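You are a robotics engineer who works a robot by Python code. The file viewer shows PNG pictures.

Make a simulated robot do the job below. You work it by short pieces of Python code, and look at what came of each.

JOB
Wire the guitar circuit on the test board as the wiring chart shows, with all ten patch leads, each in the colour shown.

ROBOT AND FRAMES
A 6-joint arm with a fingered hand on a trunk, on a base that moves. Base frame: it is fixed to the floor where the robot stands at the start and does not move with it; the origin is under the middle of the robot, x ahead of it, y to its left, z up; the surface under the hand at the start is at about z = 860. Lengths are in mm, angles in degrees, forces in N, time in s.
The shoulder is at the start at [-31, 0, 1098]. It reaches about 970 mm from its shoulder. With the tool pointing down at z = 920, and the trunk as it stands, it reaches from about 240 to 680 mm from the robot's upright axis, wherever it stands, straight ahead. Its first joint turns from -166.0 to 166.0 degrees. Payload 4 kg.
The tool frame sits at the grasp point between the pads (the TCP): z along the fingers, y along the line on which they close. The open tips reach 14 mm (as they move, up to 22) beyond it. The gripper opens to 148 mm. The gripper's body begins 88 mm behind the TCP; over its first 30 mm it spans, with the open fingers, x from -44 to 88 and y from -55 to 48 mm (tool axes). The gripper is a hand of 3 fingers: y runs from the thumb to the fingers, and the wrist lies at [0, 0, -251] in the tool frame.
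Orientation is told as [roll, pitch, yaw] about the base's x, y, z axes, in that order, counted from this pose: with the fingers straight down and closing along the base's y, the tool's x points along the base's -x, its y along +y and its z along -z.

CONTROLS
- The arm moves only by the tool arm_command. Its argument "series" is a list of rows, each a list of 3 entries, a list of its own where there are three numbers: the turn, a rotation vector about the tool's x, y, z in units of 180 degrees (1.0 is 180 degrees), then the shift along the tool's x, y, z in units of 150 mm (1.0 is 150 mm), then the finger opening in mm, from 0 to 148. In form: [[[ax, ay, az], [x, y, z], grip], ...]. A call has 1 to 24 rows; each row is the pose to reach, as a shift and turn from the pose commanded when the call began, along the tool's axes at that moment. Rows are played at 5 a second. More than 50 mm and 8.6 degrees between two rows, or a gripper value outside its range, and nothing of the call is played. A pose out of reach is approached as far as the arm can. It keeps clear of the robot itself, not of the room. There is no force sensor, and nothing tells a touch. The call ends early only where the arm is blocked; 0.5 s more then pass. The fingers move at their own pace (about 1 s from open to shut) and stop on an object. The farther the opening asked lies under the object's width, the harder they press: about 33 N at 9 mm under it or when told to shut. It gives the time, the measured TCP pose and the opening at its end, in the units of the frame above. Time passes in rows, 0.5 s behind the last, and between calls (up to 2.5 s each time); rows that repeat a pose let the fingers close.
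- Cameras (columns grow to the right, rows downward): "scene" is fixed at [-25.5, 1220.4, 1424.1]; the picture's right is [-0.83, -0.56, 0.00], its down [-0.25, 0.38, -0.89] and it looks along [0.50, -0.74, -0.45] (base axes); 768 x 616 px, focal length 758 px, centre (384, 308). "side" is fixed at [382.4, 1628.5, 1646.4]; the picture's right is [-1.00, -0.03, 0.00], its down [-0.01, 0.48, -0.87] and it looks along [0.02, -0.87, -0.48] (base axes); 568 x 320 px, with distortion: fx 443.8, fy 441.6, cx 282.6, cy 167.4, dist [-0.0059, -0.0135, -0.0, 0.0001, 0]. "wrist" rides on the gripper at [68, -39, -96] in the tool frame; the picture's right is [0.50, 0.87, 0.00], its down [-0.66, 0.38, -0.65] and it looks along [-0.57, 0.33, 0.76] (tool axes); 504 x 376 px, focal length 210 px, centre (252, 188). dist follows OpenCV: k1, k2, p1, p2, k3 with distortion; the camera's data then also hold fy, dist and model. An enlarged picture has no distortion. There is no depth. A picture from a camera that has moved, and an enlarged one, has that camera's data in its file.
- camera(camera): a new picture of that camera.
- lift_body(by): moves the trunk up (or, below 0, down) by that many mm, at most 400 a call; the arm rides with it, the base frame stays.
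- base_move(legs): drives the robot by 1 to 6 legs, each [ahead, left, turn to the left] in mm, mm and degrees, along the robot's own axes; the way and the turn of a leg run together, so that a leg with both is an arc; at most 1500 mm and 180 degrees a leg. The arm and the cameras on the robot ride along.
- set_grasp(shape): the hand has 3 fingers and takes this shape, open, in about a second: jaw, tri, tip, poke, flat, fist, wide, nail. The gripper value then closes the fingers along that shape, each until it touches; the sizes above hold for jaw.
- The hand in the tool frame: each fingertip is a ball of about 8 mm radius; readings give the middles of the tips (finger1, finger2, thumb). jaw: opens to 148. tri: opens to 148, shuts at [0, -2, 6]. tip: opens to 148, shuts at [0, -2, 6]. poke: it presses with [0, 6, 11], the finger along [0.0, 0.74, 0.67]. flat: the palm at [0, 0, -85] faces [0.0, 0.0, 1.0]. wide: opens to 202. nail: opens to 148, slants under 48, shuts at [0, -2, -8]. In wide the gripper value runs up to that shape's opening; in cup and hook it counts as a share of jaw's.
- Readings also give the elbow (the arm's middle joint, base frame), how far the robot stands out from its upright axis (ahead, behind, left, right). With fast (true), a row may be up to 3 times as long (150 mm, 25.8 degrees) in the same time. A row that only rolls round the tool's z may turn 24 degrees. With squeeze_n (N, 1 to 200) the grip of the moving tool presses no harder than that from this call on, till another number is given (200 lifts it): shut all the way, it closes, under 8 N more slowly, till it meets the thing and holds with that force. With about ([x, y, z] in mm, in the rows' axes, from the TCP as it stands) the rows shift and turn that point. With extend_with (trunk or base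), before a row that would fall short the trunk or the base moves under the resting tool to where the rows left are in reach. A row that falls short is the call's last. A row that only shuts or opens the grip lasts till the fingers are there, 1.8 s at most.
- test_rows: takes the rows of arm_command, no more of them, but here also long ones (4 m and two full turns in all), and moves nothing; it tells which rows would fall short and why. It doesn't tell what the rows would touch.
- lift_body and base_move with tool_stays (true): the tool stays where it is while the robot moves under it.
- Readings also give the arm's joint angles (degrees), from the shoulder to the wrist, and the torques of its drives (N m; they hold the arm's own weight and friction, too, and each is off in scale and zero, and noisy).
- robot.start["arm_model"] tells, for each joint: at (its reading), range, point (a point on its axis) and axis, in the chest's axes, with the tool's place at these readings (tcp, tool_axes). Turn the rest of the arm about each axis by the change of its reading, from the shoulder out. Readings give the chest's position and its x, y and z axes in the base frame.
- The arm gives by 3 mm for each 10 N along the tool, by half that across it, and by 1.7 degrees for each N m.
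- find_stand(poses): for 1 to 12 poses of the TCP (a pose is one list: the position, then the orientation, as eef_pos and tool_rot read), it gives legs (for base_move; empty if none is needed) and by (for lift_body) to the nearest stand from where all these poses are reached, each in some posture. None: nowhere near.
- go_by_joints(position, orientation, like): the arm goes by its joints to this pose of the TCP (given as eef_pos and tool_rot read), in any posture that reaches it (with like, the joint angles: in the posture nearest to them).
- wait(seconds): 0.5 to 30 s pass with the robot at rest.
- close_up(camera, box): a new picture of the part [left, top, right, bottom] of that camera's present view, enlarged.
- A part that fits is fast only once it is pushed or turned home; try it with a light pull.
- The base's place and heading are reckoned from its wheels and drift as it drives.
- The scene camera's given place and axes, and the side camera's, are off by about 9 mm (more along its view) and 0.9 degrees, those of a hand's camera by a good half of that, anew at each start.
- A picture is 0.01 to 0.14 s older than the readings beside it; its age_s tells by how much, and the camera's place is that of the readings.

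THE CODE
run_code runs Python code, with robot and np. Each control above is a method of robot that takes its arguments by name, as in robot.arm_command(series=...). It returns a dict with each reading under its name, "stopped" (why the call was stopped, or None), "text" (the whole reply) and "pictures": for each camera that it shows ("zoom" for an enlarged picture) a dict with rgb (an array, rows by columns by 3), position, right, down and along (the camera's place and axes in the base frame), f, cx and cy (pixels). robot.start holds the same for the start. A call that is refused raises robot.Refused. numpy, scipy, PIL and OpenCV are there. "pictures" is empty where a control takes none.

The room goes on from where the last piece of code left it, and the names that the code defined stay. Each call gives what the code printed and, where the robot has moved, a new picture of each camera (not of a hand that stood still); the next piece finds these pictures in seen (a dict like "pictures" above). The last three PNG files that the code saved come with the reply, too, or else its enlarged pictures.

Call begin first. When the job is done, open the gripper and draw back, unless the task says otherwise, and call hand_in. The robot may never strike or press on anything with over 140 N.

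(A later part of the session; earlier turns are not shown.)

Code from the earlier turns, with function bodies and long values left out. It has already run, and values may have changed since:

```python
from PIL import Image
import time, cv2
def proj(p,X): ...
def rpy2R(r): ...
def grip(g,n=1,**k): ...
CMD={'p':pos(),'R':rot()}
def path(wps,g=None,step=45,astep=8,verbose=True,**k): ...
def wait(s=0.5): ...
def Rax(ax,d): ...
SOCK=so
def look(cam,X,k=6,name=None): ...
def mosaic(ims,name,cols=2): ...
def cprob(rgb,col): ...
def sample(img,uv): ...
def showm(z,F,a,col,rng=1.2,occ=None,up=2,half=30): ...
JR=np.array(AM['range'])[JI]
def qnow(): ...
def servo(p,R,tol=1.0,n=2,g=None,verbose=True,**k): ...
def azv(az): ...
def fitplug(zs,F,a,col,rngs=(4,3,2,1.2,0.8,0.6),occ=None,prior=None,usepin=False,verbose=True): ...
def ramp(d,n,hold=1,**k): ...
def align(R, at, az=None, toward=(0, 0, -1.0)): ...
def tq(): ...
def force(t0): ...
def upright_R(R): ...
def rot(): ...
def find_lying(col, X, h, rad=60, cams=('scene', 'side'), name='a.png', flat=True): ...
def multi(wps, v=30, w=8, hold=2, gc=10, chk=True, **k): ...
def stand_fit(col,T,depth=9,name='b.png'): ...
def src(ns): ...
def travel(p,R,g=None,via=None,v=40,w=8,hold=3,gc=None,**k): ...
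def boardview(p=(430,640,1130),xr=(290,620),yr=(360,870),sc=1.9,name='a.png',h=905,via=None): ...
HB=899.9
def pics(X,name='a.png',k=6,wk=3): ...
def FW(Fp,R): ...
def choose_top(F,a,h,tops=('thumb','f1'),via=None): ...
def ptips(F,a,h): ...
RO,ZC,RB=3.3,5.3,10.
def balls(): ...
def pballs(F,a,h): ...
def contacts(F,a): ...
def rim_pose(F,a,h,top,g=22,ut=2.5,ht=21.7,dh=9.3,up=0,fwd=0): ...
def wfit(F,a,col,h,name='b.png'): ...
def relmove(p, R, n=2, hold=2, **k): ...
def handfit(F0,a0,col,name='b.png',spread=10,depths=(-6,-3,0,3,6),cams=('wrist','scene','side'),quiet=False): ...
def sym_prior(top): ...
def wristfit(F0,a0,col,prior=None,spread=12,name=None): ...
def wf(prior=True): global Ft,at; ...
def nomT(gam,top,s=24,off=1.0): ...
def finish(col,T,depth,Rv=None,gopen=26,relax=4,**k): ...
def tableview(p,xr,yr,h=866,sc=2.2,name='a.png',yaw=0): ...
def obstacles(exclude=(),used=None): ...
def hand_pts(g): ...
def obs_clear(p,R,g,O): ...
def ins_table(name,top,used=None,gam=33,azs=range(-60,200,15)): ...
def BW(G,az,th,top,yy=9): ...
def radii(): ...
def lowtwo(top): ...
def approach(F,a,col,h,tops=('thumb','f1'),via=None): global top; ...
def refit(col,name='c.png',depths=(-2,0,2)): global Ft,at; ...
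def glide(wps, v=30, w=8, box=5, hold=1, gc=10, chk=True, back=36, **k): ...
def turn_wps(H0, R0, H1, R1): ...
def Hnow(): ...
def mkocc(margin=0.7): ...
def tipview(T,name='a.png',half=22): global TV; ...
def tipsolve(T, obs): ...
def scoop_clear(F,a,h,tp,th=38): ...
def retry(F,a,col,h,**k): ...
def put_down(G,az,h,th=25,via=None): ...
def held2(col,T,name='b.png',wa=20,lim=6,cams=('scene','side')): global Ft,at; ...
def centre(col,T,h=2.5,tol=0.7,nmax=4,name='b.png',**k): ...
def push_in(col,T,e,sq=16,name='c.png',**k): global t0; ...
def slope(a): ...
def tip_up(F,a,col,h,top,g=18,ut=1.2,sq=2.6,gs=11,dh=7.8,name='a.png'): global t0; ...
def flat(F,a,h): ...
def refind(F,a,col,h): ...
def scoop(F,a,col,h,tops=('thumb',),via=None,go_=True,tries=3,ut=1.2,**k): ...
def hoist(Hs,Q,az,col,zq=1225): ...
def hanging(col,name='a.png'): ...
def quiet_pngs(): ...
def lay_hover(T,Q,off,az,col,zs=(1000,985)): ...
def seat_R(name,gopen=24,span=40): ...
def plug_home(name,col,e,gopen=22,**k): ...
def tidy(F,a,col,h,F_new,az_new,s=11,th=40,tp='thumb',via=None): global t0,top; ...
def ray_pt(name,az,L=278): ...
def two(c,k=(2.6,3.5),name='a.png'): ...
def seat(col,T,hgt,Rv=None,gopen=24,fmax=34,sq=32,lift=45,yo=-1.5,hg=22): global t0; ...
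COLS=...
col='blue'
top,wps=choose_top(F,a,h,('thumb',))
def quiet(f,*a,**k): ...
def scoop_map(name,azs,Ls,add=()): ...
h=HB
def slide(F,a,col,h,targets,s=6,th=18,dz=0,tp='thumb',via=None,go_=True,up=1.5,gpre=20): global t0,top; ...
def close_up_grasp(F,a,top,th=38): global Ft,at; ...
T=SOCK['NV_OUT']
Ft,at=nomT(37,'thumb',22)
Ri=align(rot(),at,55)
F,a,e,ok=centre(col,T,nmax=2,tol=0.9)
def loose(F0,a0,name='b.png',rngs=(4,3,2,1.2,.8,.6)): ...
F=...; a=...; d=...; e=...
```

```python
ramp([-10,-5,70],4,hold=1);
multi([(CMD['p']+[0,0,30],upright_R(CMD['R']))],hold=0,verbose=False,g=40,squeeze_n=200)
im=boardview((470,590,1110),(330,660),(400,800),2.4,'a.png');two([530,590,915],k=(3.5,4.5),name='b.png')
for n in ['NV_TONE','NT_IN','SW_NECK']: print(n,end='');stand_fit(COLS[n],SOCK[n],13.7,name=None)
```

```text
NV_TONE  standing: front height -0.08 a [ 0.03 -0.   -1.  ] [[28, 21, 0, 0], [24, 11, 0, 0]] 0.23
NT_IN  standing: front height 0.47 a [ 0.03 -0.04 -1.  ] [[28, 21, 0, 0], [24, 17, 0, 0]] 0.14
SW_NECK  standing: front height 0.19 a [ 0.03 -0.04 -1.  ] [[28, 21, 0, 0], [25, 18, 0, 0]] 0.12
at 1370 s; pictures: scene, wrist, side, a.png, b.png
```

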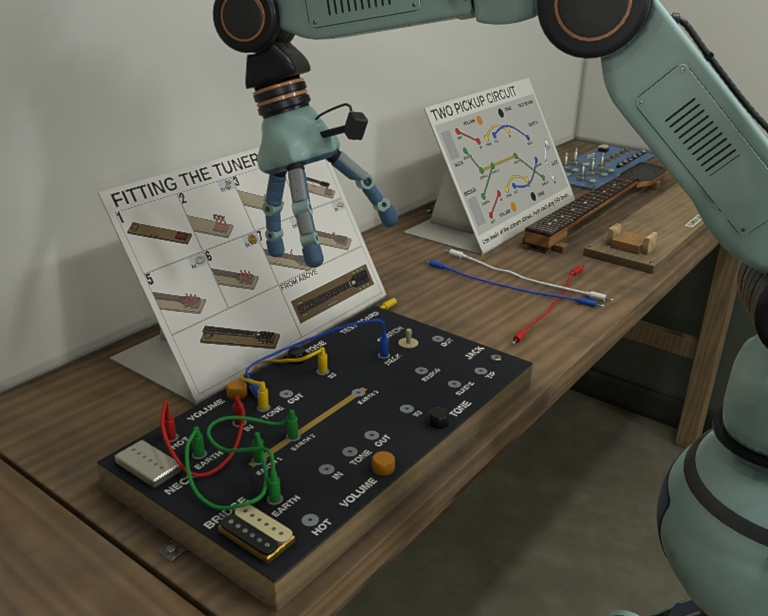

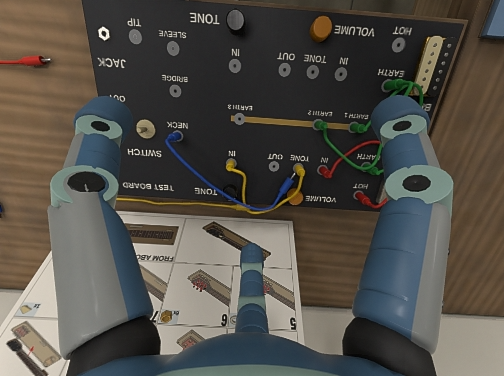

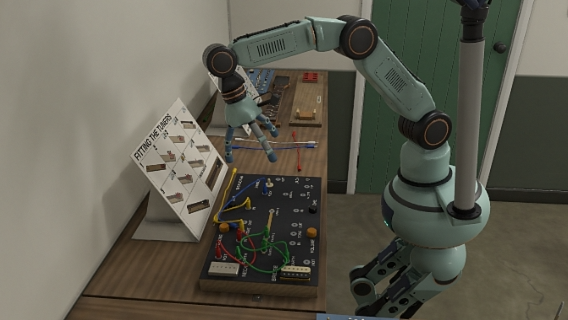

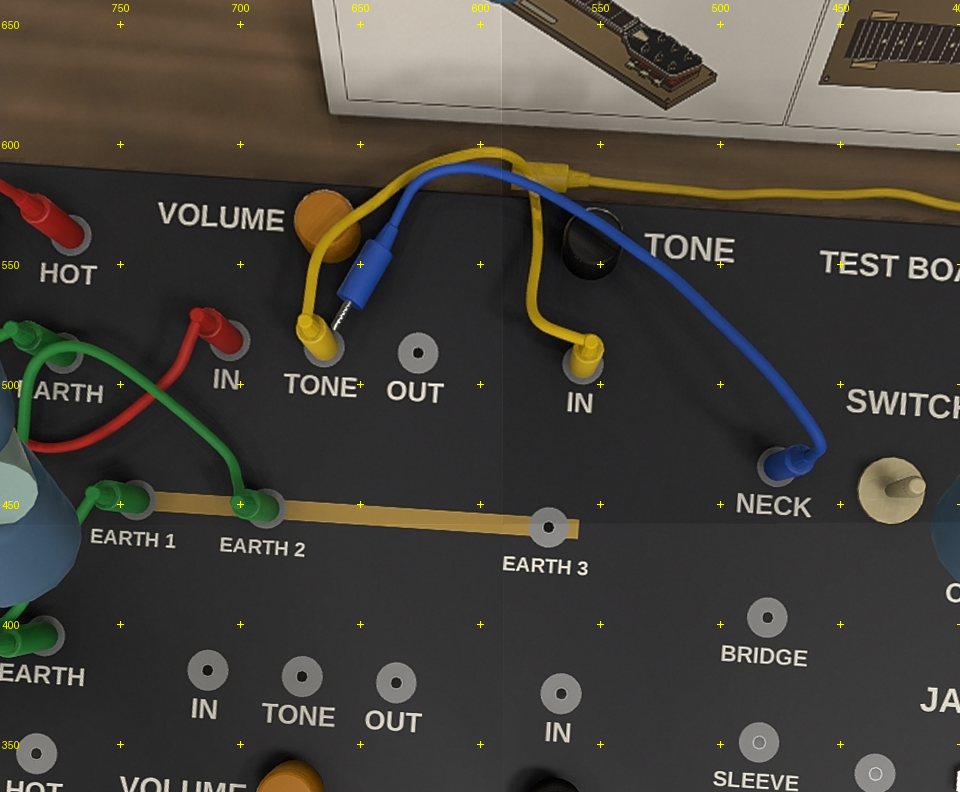

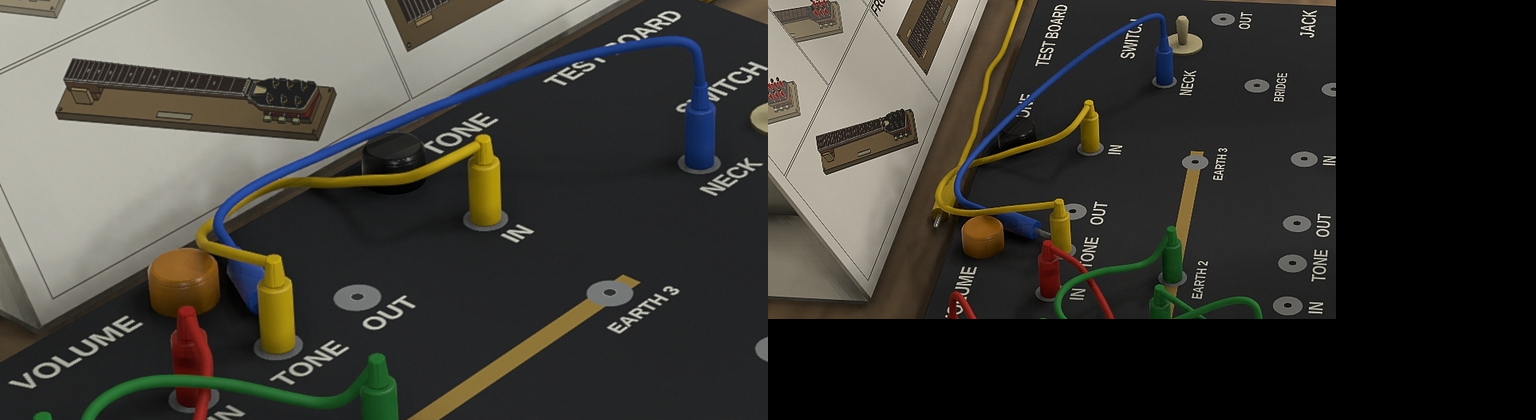

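```python
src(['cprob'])
def cord_at(col,pts,d,half=25,zr=(0,80),views=None,h=HB):
    # for each guess point, search the plane across direction d for the cord
    out=[];n=np.array([-d[1],d[0],0.]);n/=np.linalg.norm(n)
    for P in pts:
        P=np.r_[P[:2],h];zs=views or [look(c,P+[0,0,30],k) for c,k in (('wrist',2.2),('scene',4),('side',5))]
        u,z=np.meshgrid(np.arange(-half,half,.5),np.arange(*zr,.5));X=P+u.reshape(-1,1)*n+z.reshape(-1,1)*[0,0,1];sc=np.ones(len(X))
        for q in zs: sc*=0.05+sample(cv2.GaussianBlur(cprob(q['rgb'],col).astype(np.float32),(0,0),2),proj(q,X))
        i=sc>sc.max()*.6;out.append(X[i].mean(0));print(out[-1].round(1),'score %.2f'%sc.max(),'spread',X[i].std(0).round(1))
    return out
import cv2
C=cord_at('blue',[(495,490),(515,505),(535,525),(555,545)],azv(45));quiet_pngs()
```

```text
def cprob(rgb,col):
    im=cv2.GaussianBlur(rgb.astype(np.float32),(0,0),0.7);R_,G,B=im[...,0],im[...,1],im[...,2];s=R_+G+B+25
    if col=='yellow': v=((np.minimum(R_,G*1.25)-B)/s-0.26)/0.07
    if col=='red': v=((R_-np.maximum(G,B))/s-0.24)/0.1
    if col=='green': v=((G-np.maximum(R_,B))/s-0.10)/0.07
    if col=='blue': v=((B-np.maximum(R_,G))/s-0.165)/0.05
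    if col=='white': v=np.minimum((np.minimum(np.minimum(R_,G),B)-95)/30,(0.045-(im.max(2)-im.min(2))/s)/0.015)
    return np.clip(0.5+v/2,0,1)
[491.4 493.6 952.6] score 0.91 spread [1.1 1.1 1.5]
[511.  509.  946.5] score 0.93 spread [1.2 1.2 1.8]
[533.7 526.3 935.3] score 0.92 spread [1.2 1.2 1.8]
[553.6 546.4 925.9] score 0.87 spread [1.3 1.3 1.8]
at 1370 s; pictures: a.png, b.png
```

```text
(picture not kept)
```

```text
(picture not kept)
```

```python
R=rpy2R([0,0,-140]);p=np.array([513.5,506,HB+29+ZC])
print({k:round(v) for k,v in obs_clear(p,R,44,obstacles()).items() if v<25})
travel(p+[0,0,70],R,g=44,squeeze_n=200,hold=3);servo(p+[0,0,70],R,verbose=False);ramp([0,0,-70],5,hold=1);print(balls().round(0))
i1=pics(p,None,k=4,wk=2);grip(0,3,squeeze_n=9);print(radii());i2=pics(p,None,k=4,wk=2);mosaic(i1+i2,'a.png',3)
```

```text
{'SW_NECK': 20, 'NT_IN': 14, 'kNT': 23}
[[546. 512. 929.]
 [502. 477. 929.]
 [492. 531. 929.]]
[7.1 5.2 7.1]
at 1380 s; pictures: scene, wrist, side, a.png
```

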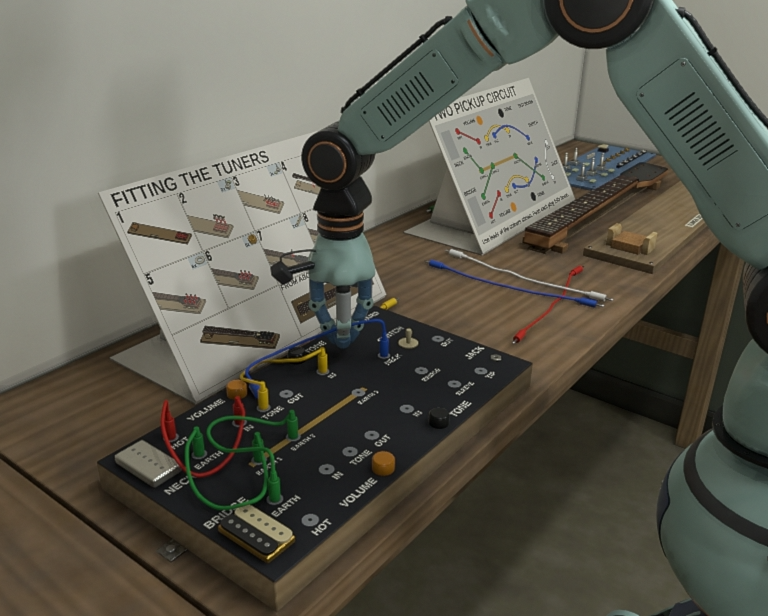

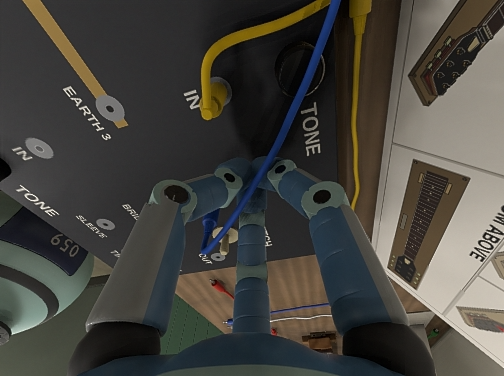

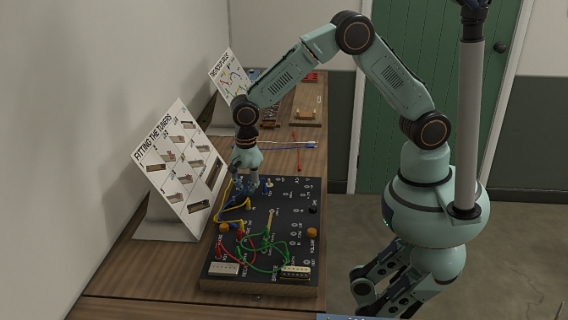

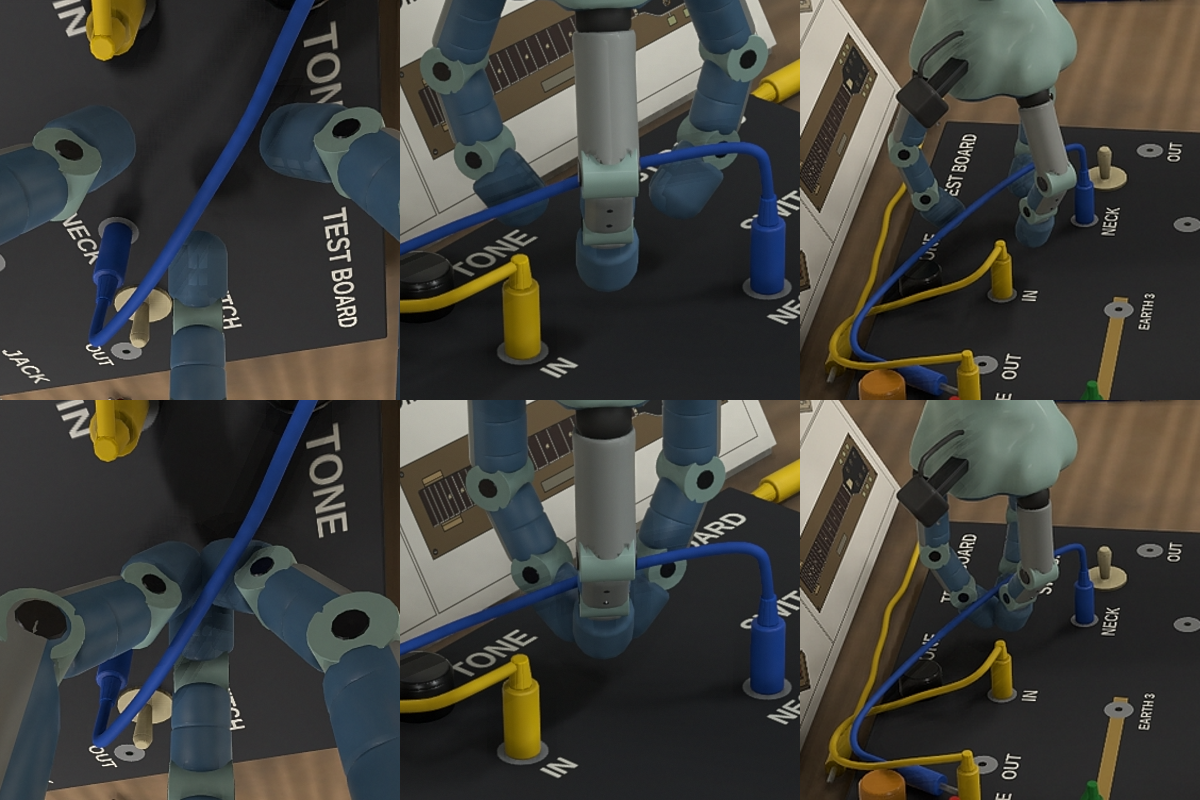

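```python
t0=tq()
multi([([524,518,965],R)],v=12,hold=1,verbose=False);print(force(t0).round(1));two([520,570,940],k=(3,4),name='b.png');stand_fit('blue',SOCK['SW_NECK'],13.7,name=None)
multi([([530,545,1005],Rax('z',15)@R)],v=12,hold=1,verbose=False);two([520,570,950],k=(3,4),name='a.png');stand_fit('blue',SOCK['SW_NECK'],13.7,name=None)
```

```text
[-0.6 -0.7 -3.2]
  standing: front height 0.23 a [-0.01 -0.05 -1.  ] [[28, 21, 0, 0], [27, 19, 0, 0]] 0.14
  standing: front height 0.22 a [-0.03 -0.08 -1.  ] [[28, 21, 0, 0], [28, 21, 0, 0]] 0.17
at 1383 s; pictures: scene, wrist, side, b.png, a.png
```

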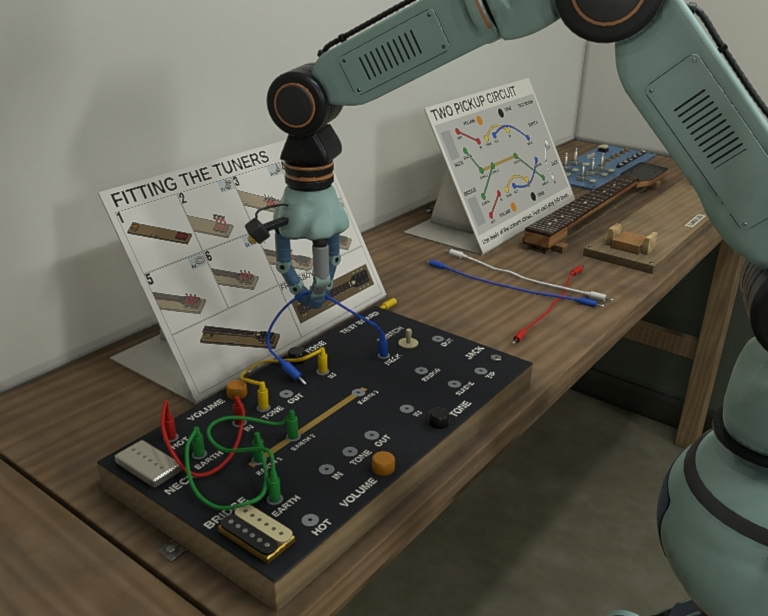

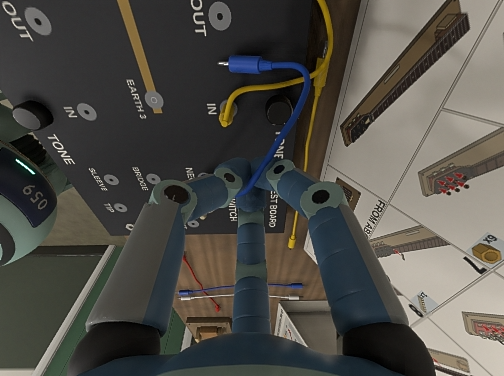

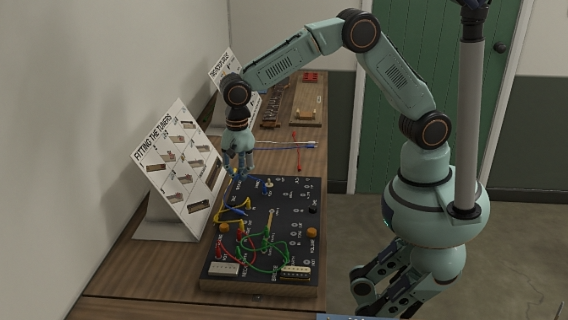

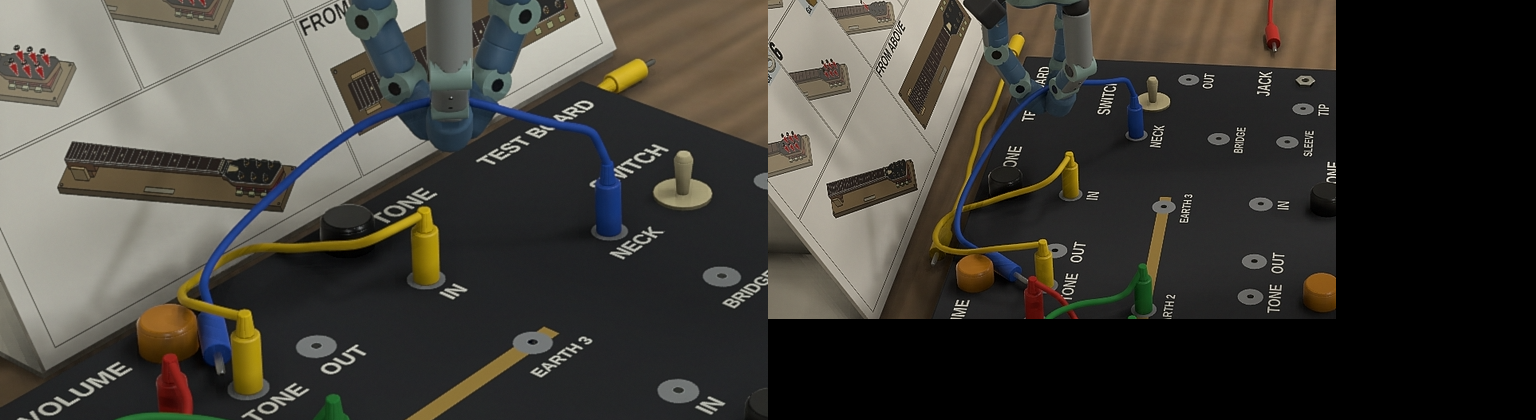

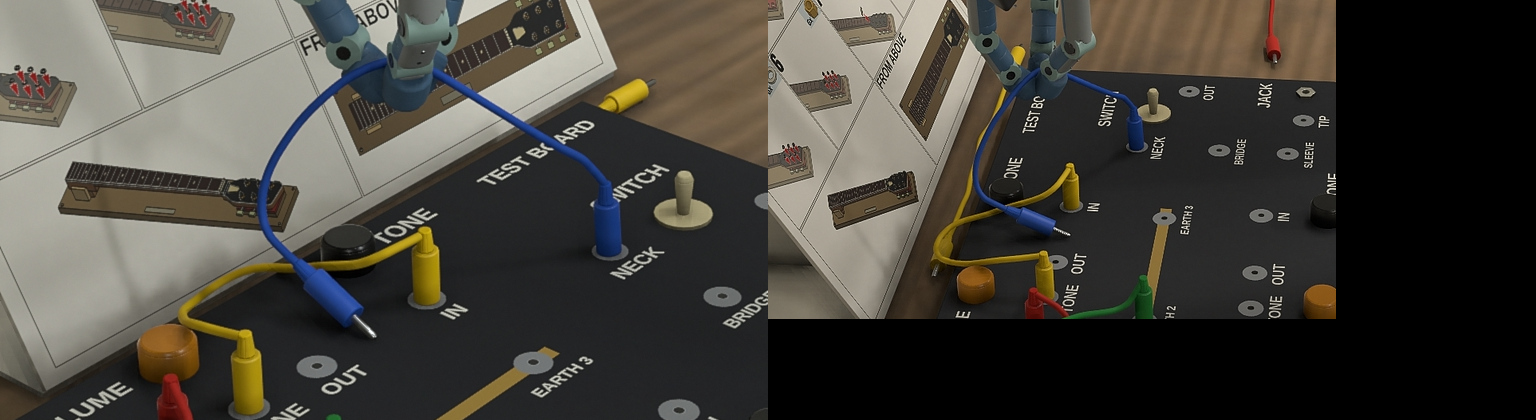

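```python
glide_=lambda wps,**k: multi(wps,verbose=False,**k)
glide_([([515,555,1025],Rax('z',25)@R),([470,572,1025],Rax('z',50)@R),([428,572,1020],Rax('z',70)@R)],v=14,hold=4)
two([420,620,950],k=(3,4),name='a.png');stand_fit('blue',SOCK['SW_NECK'],13.7,name=None);Image.new('RGB',(8,8)).save('b.png')
```

```text
standing: front height 0.25 a [ 0.03 -0.13 -0.99] [[28, 21, 0, 0], [27, 20, 0, 0]] 0.16
at 1387 s; pictures: scene, wrist, side, a.png, b.png
```

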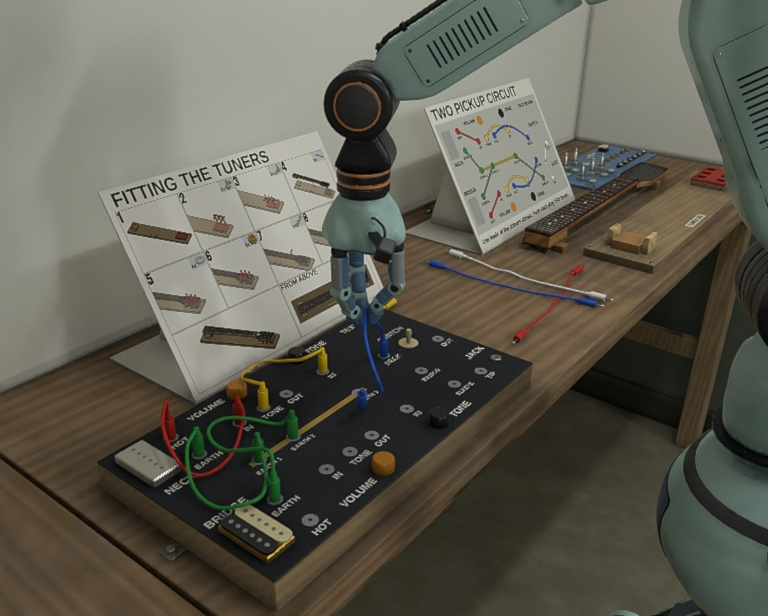

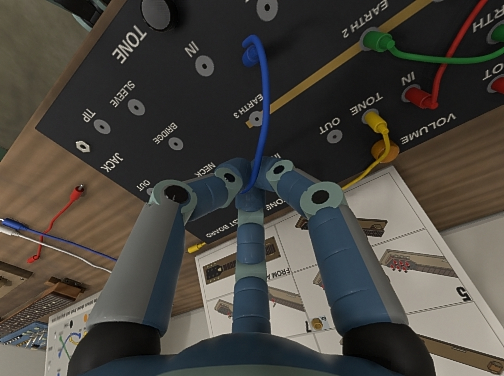

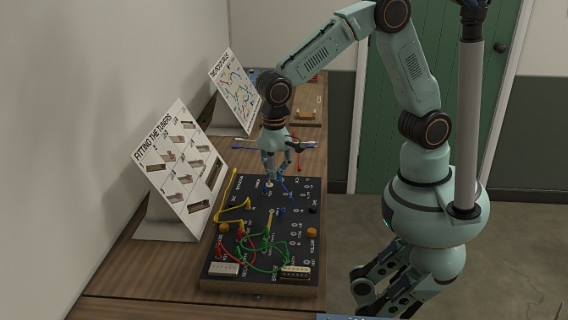

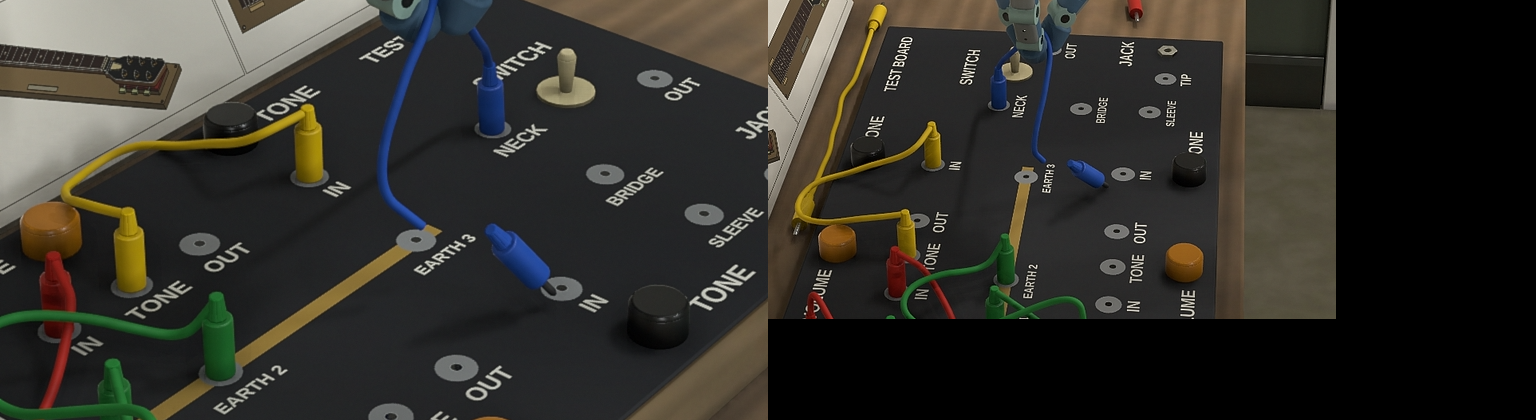

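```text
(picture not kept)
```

```python
ramp([2,-6,-12],3,hold=8)
two([420,600,950],k=(3,4),name='a.png');stand_fit('blue',SOCK['SW_NECK'],13.7,name=None);wait(1.0);two([420,600,950],k=(3,4),name='b.png')
```

```text
standing: front height 0.47 a [ 0.02 -0.03 -1.  ] [[28, 21, 0, 0], [27, 19, 0, 0]] 0.12
at 1393 s; pictures: scene, wrist, side, a.png, b.png
```

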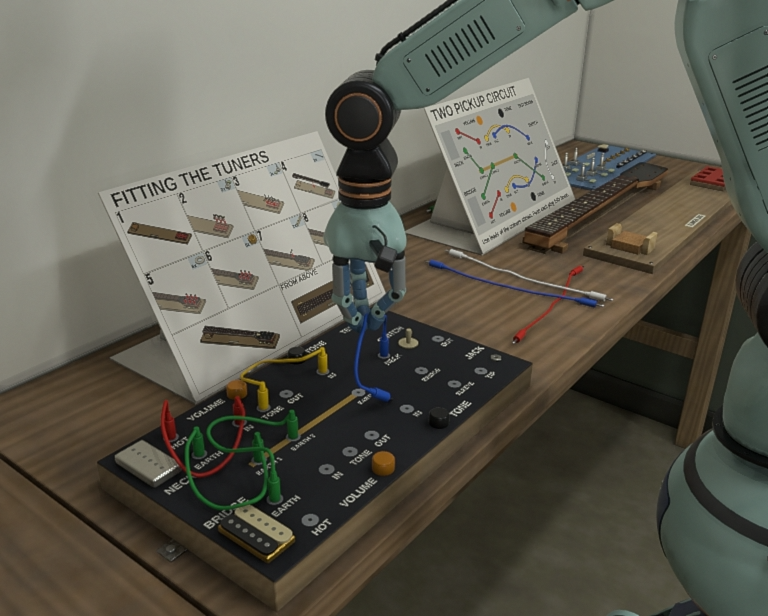

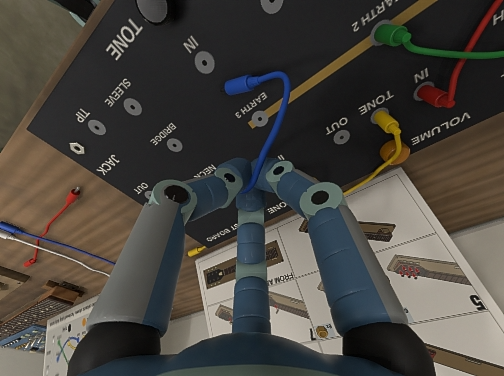

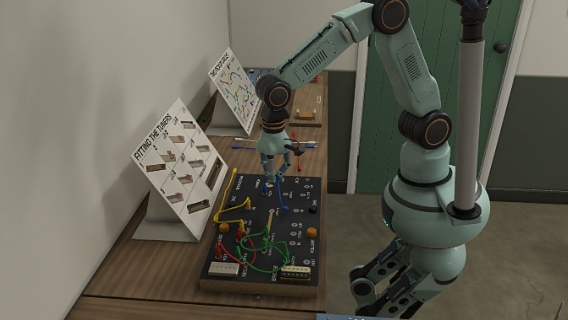

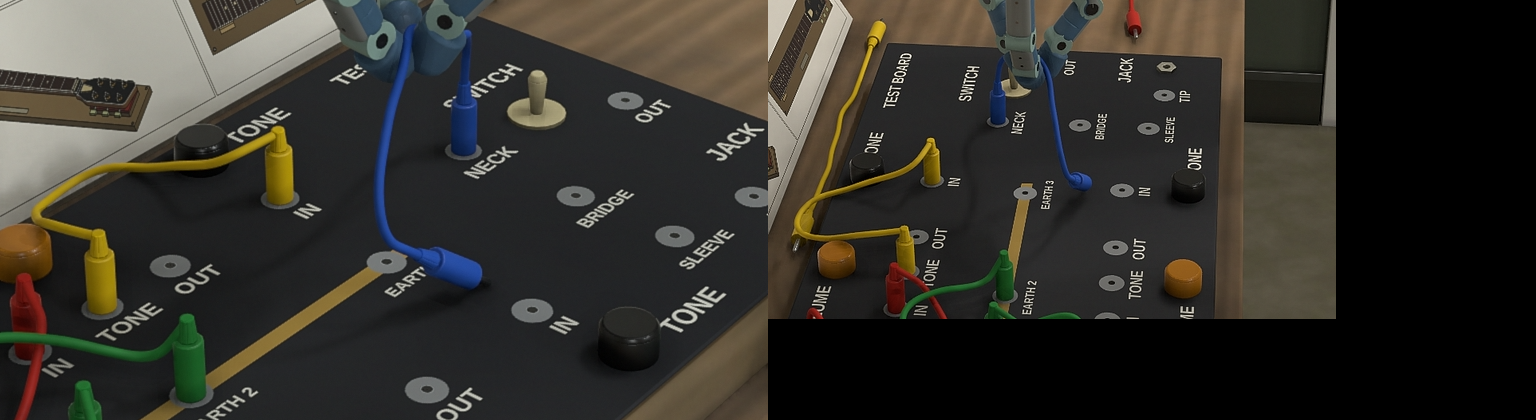

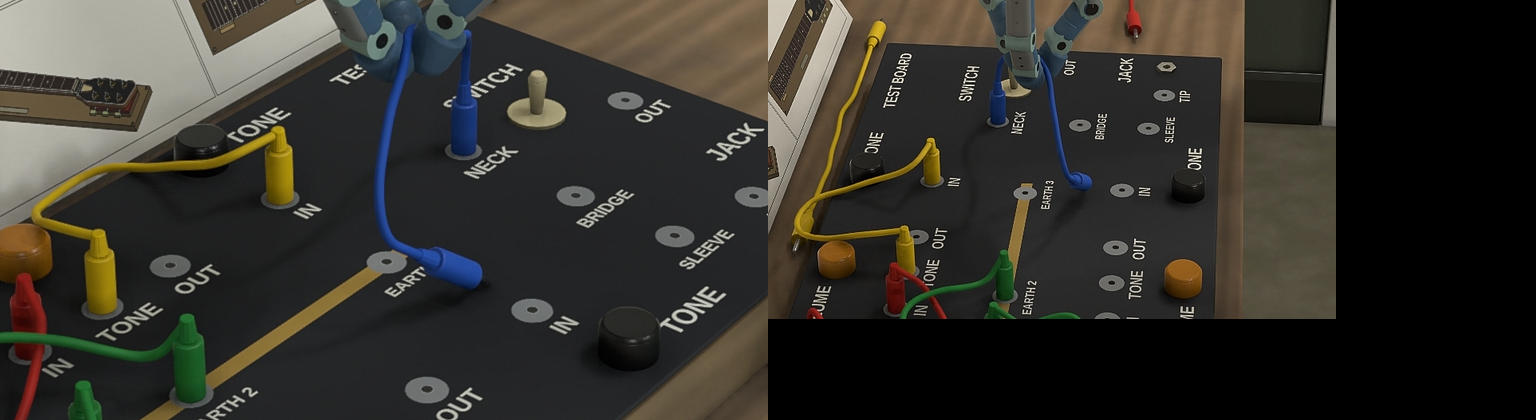

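```python
R=CMD['R']
glide_([([425,580,975],R),([420,592,930],R)],v=8,hold=3)
two([400,610,930],k=(3,4),name='b.png')
grip(30,3,squeeze_n=200);ramp([0,0,60],6,hold=6)
two([400,610,930],k=(3,4),name='a.png');stand_fit('blue',SOCK['SW_NECK'],13.7,name=None)
```

```text
standing: front height 0.73 a [ 0.03 -0.07 -1.  ] [[0, 5, 0, 0], [26, 17, 0, 0]] 0.13
at 1400 s; pictures: scene, wrist, side, b.png, a.png
```

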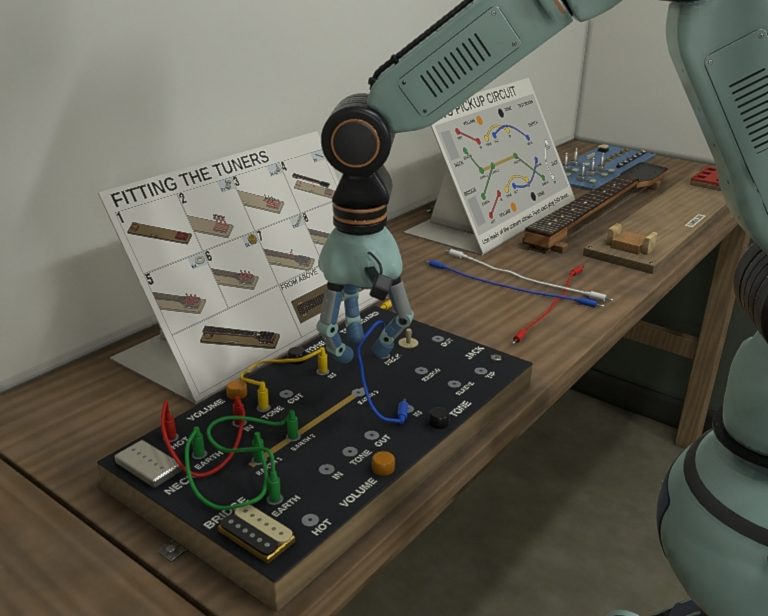

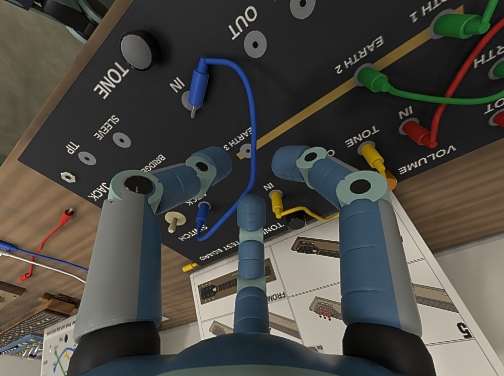

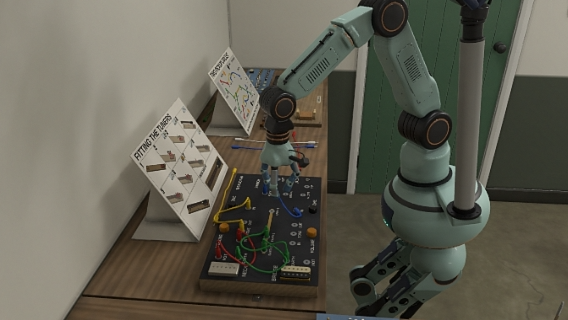

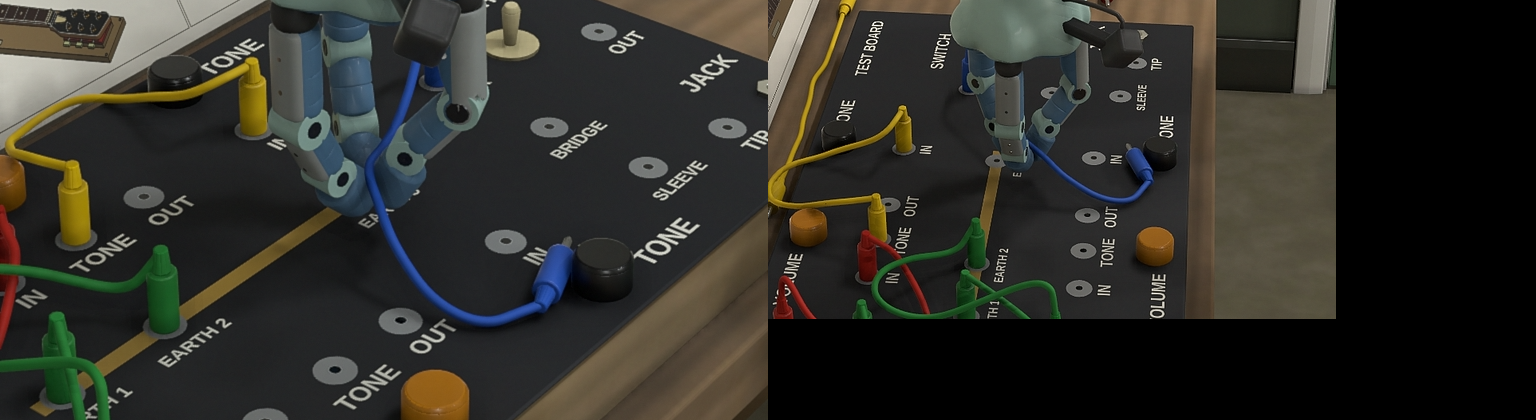

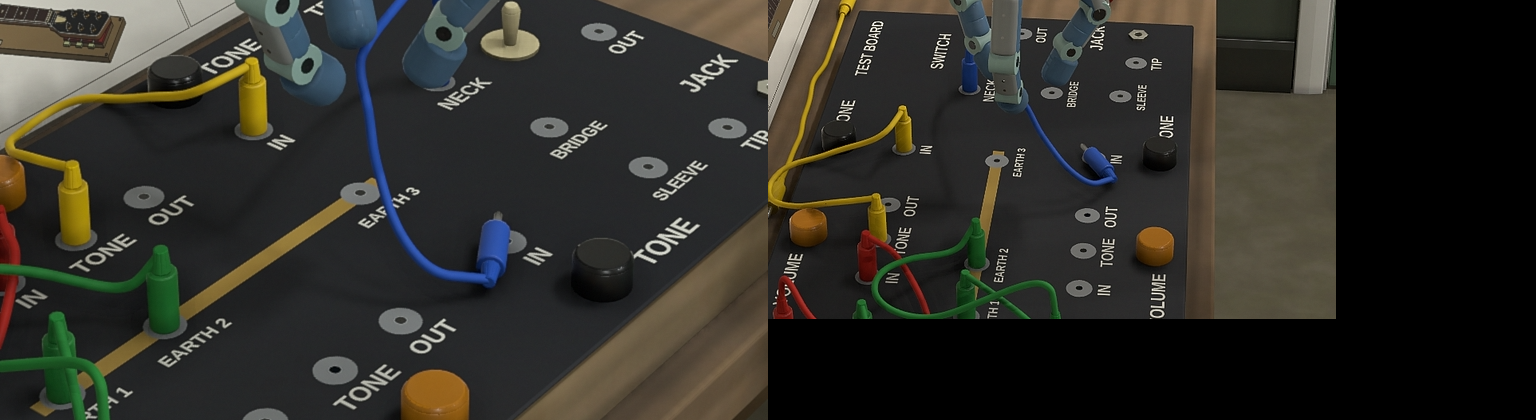

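```python
ramp([0,0,50],2,hold=0,g=40)
im=boardview((420,570,1090),(290,560),(420,740),2.8,'a.png')
F,a=find_lying(col,[370,575],h+6,rad=40,name='b.png');print(scoop_clear(F,a,h,'thumb'));stand_fit('blue',SOCK['SW_NECK'],13.7,name=None)
```

```text
fit F [372.82 568.12 905.9 ] a [ 0.47 -0.88  0.  ] [[28, 19, 0, 0], [28, 17, 0, 0]] 0.24
az -62
clear {'kBT': 0}
0
  standing: front height 0.55 a [ 0.03 -0.05 -1.  ] [[28, 21, 0, 0], [27, 18, 0, 0]] 0.13
at 1403 s; pictures: scene, wrist, side, a.png, b.png
```

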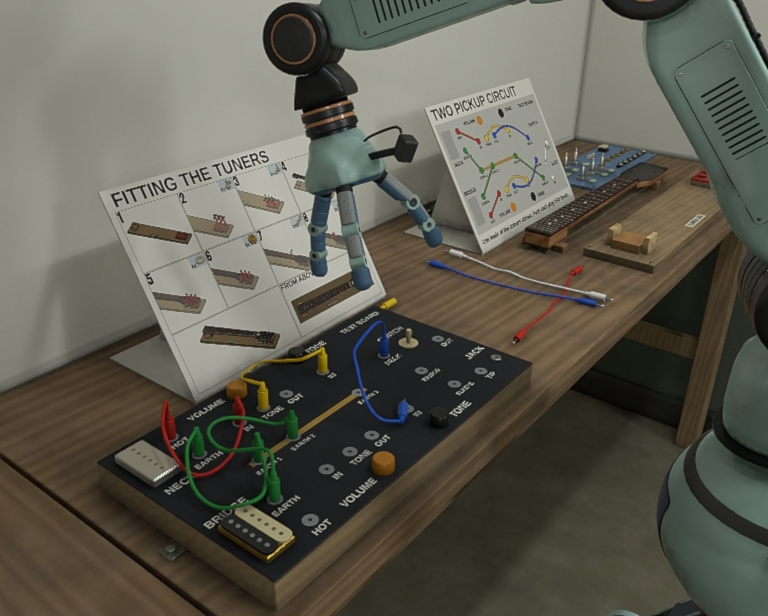

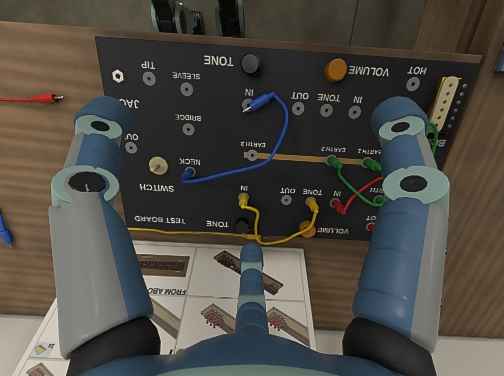

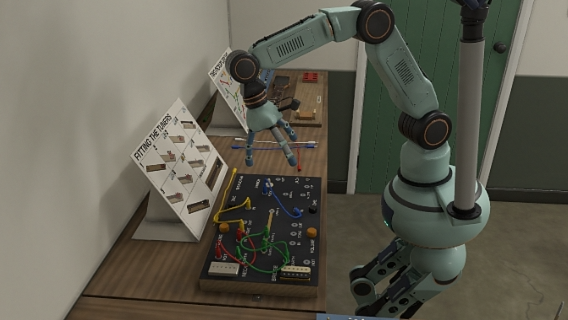

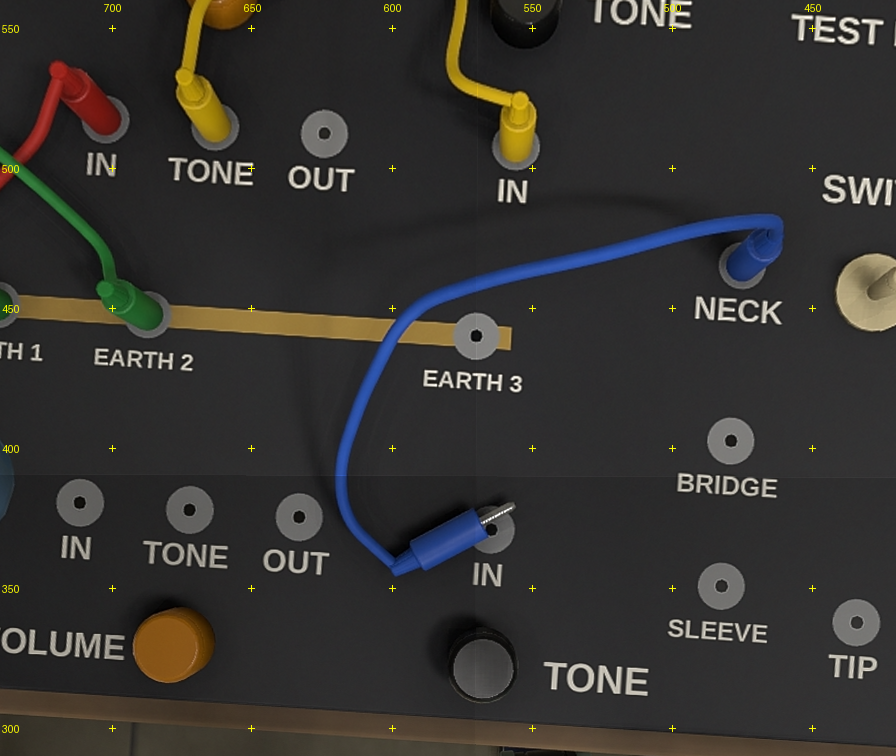

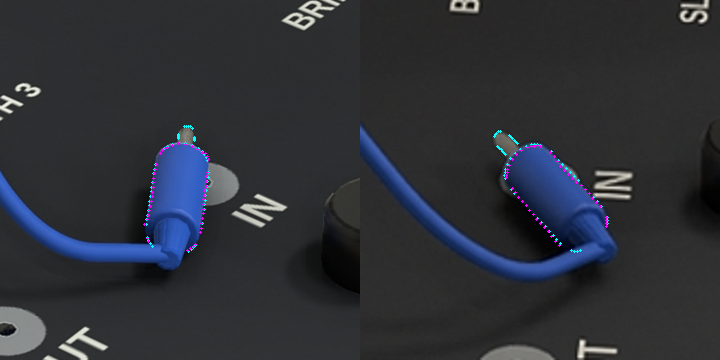

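```python
print(JR)
G=F-a*12;G[2]=h+10;print({k:round(v) for k,v in obs_clear(*BW(G,-62,18,'thumb',yy=10.5),20,obstacles()).items() if v<20})
for Fx,z in (([385,560],-75),([388,555],-85),([385,550],-95)): print(Fx,z,scoop_clear(np.r_[Fx,h+6],azv(z),h,'thumb'))
F,a,ok=slide(F,a,col,h,[([386,556],-82)],s=13,th=20)
print(ok,scoop_clear(F,a,h,'thumb'));two(F+[30,10,10],k=(4,5),name='b.png')
```

```text
[[-164.  164.]
 [ -84.  118.]
 [   2.  147.]
 [-164.  164.]
 [-115.  115.]
 [-172.  172.]]
{'kBT': -1}
clear {'kBT': 12}
[385, 560] -75 12
clear {}
[388, 555] -85 19
clear {}
[385, 550] -95 21
fit F [372.7  568.64 905.9 ] a [ 0.46 -0.89  0.  ] [[5, 8, 0, 0]] 0.03
[[-12.1, -17.9, 18.4], [-11.2, 18.6, 18.5], [18.2, -0.1, 29.1]]
down [1.6 1.6 4.8] [[-14.4, -16.5, 9.7], [-13.8, 19.2, 8.6], [15.7, 0.8, 19.4]]
[12.5 12.8 12.1]
[12.5 12.8 12.1] [ 0.4 -0.3 -2.4]
fit F [387.36 555.35 905.9 ] a [ 0.14 -0.99 -0.  ] [[28, 11, 0, 0]] 0.08
clear {}
True 16
at 1414 s; pictures: scene, wrist, side, a.png, b.png
```

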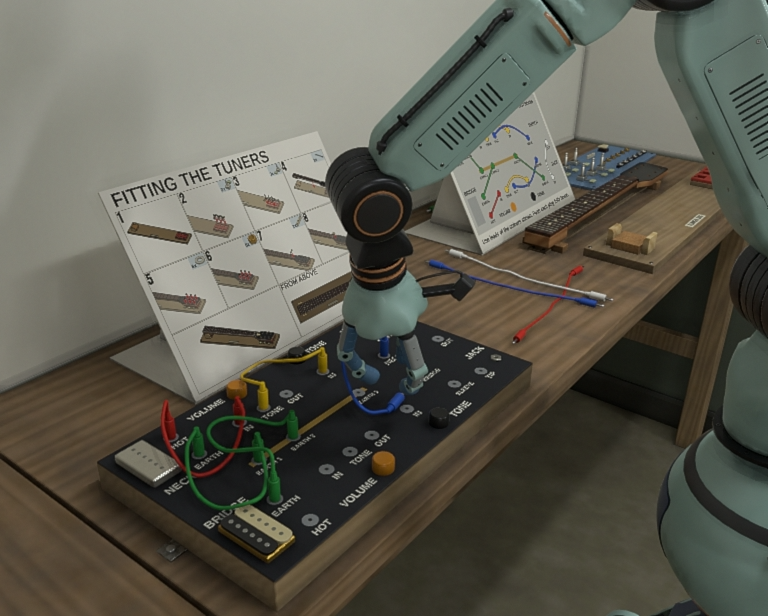

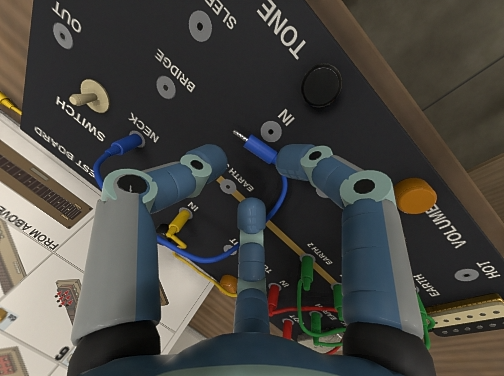

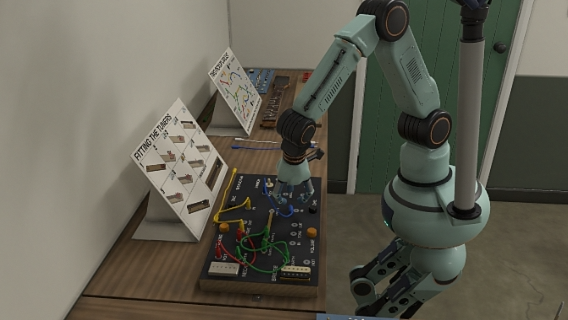

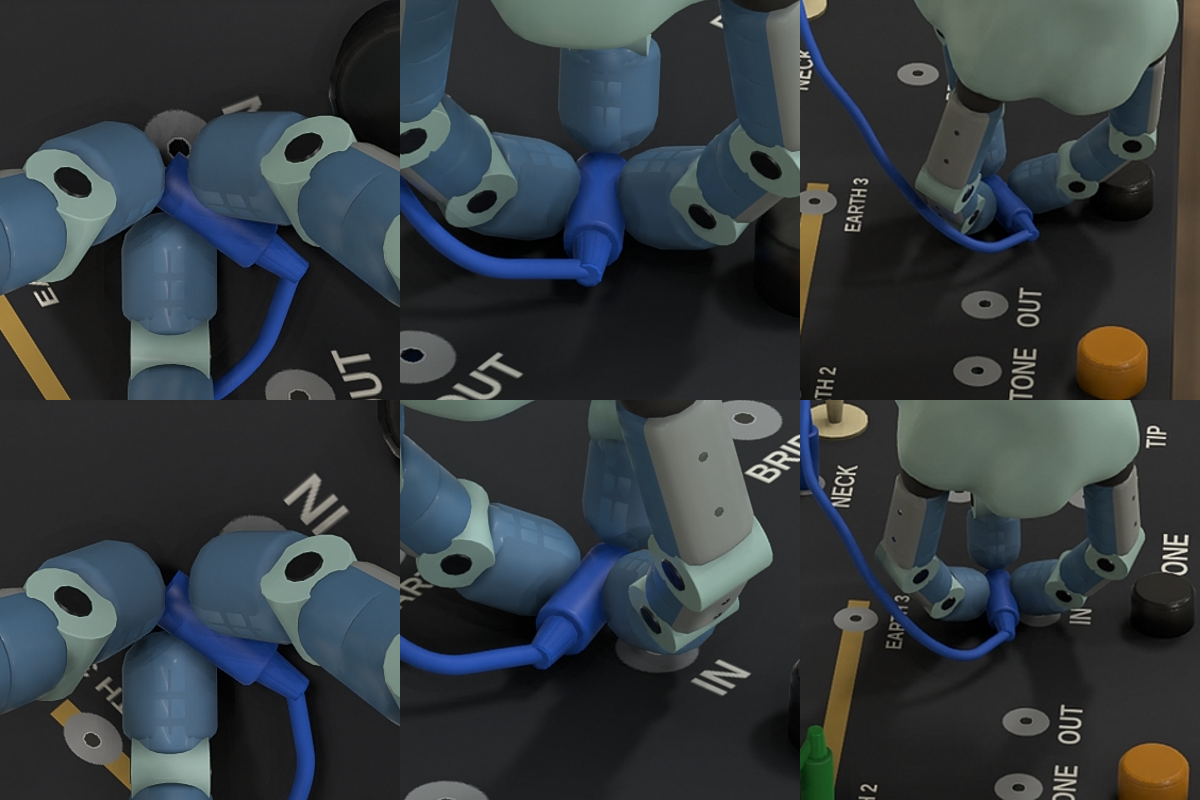

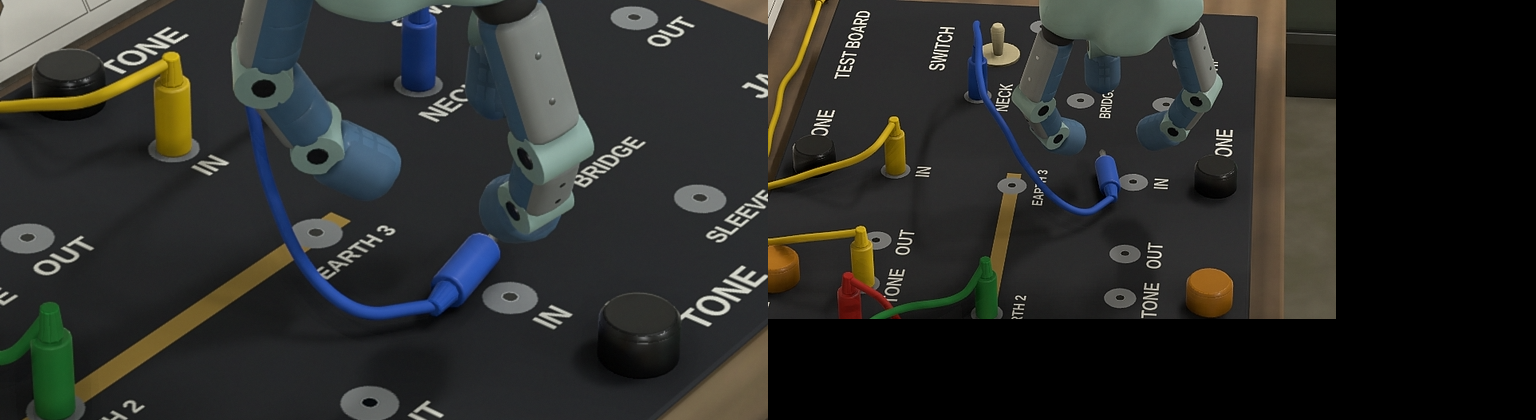

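```python
def scoop(F,a,col,h,tops=('thumb',),via=None,go_=True,tries=3,ut=1.4,dh=9.0,**k):
    if go_: F,a=approach(F,a,col,h,tops,via)
    for n in range(tries):
        F2,a2,st=tip_up(F,a,col,h,top,ut=ut,dh=dh,**k);print('try',n,st)
        if st=='ok':
            th=float(np.clip(58-slope(a2),40,48))
            while h>880 and th>38 and quiet(scoop_clear,F,a,h,top,th)<3: th-=2
            print('tilt',th);close_up_grasp(F,a,top,th);r=radii();two_=np.delete(r,{'f1':0,'f2':1,'thumb':2}[top])
            if two_.mean()>9.8: refit(col);return F,a,True
            print('empty');F2,a2=F,a
        ut+={'stuck':0.9,'slipped':-0.8,'sank':-0.3}.get(st,0)
        if st=='sank': dh+=0.7
        if st=='stuck': ramp(-flat(F,a,h)[1]*3+[0,0,1],1,hold=0)
        grip(22,1,squeeze_n=200);F,a,ok=refind(F2,a2,col,h)
        if not ok or (h>880 and scoop_clear(F,a,h,top)<3): print('stop: plug not found or no room');break
    return F,a,False
print(scoop_clear(F,a,h,'thumb',46),qnow().round(0))
F,a,ok=scoop(F,a,col,h,go_=False,tries=2);print(ok)
```

```text
clear {}
16 [-33.  17. 111. -24.  54. -48.]
fit F [386.5  554.14 905.9 ] a [ 0.13 -0.99 -0.  ] [[11, 4, 0, 0]] 0.05
 pressed 4.3 [[-27.9, -18.0, 9.9], [-28.1, 17.9, 9.9], [2.6, 1.1, 18.7]]
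F [387.  553.4 905.7] slope 17.1 az -83.5 [[24, 10, 0, 0], [18, 8, 0, 0], [26, 10, 0, 0]] 0.25
  s [25.5 26.6 -0.5] dist [18.6 17.9 14.4] gaps [ 95. 105. 160.] angle to tool 56 r [17.7 17.5 17.8]
 tipped, force 3.5
 closed 6.4 [[-22.5, -15.3, 10.9], [-23.8, 17.9, 10.1], [3.4, 0.3, 18.1]]
F [386.5 554.  906.2] slope 17.8 az -82.8 [[17, 7, 0, 0], [9, 8, 0, 0], [19, 2, 0, 0]] 0.2
  s [23.2 24.6  0.9] dist [15.3 18.5 12.1] gaps [ 98. 103. 158.] angle to tool 56 r [14.8 16.5 15.2]
try 0 ok
tilt 40.17766826238035
tilted [14.8 14.  13. ] [ 0.58  0.18 -3.57]
g7 [13.2 13.8 10.3]
lifted [11.3 11.5  8.5]
g4 [11.3 11.5  8.5]
F [388.6 553.6 923.8] slope 15.0 az -82.0 [[8, 8, 0, 0], [0, 3, 0, 0], [0, 0, 0, 0]] 0.04
  s [20.7 21.  11.1] dist [12.1 15.5 12.7] gaps [ 88. 109. 163.] angle to tool 35 r [11.3 11.5  8.5]
fit not used
True
at 1422 s; pictures: scene, wrist, side, a.png, b.png, c.png
```

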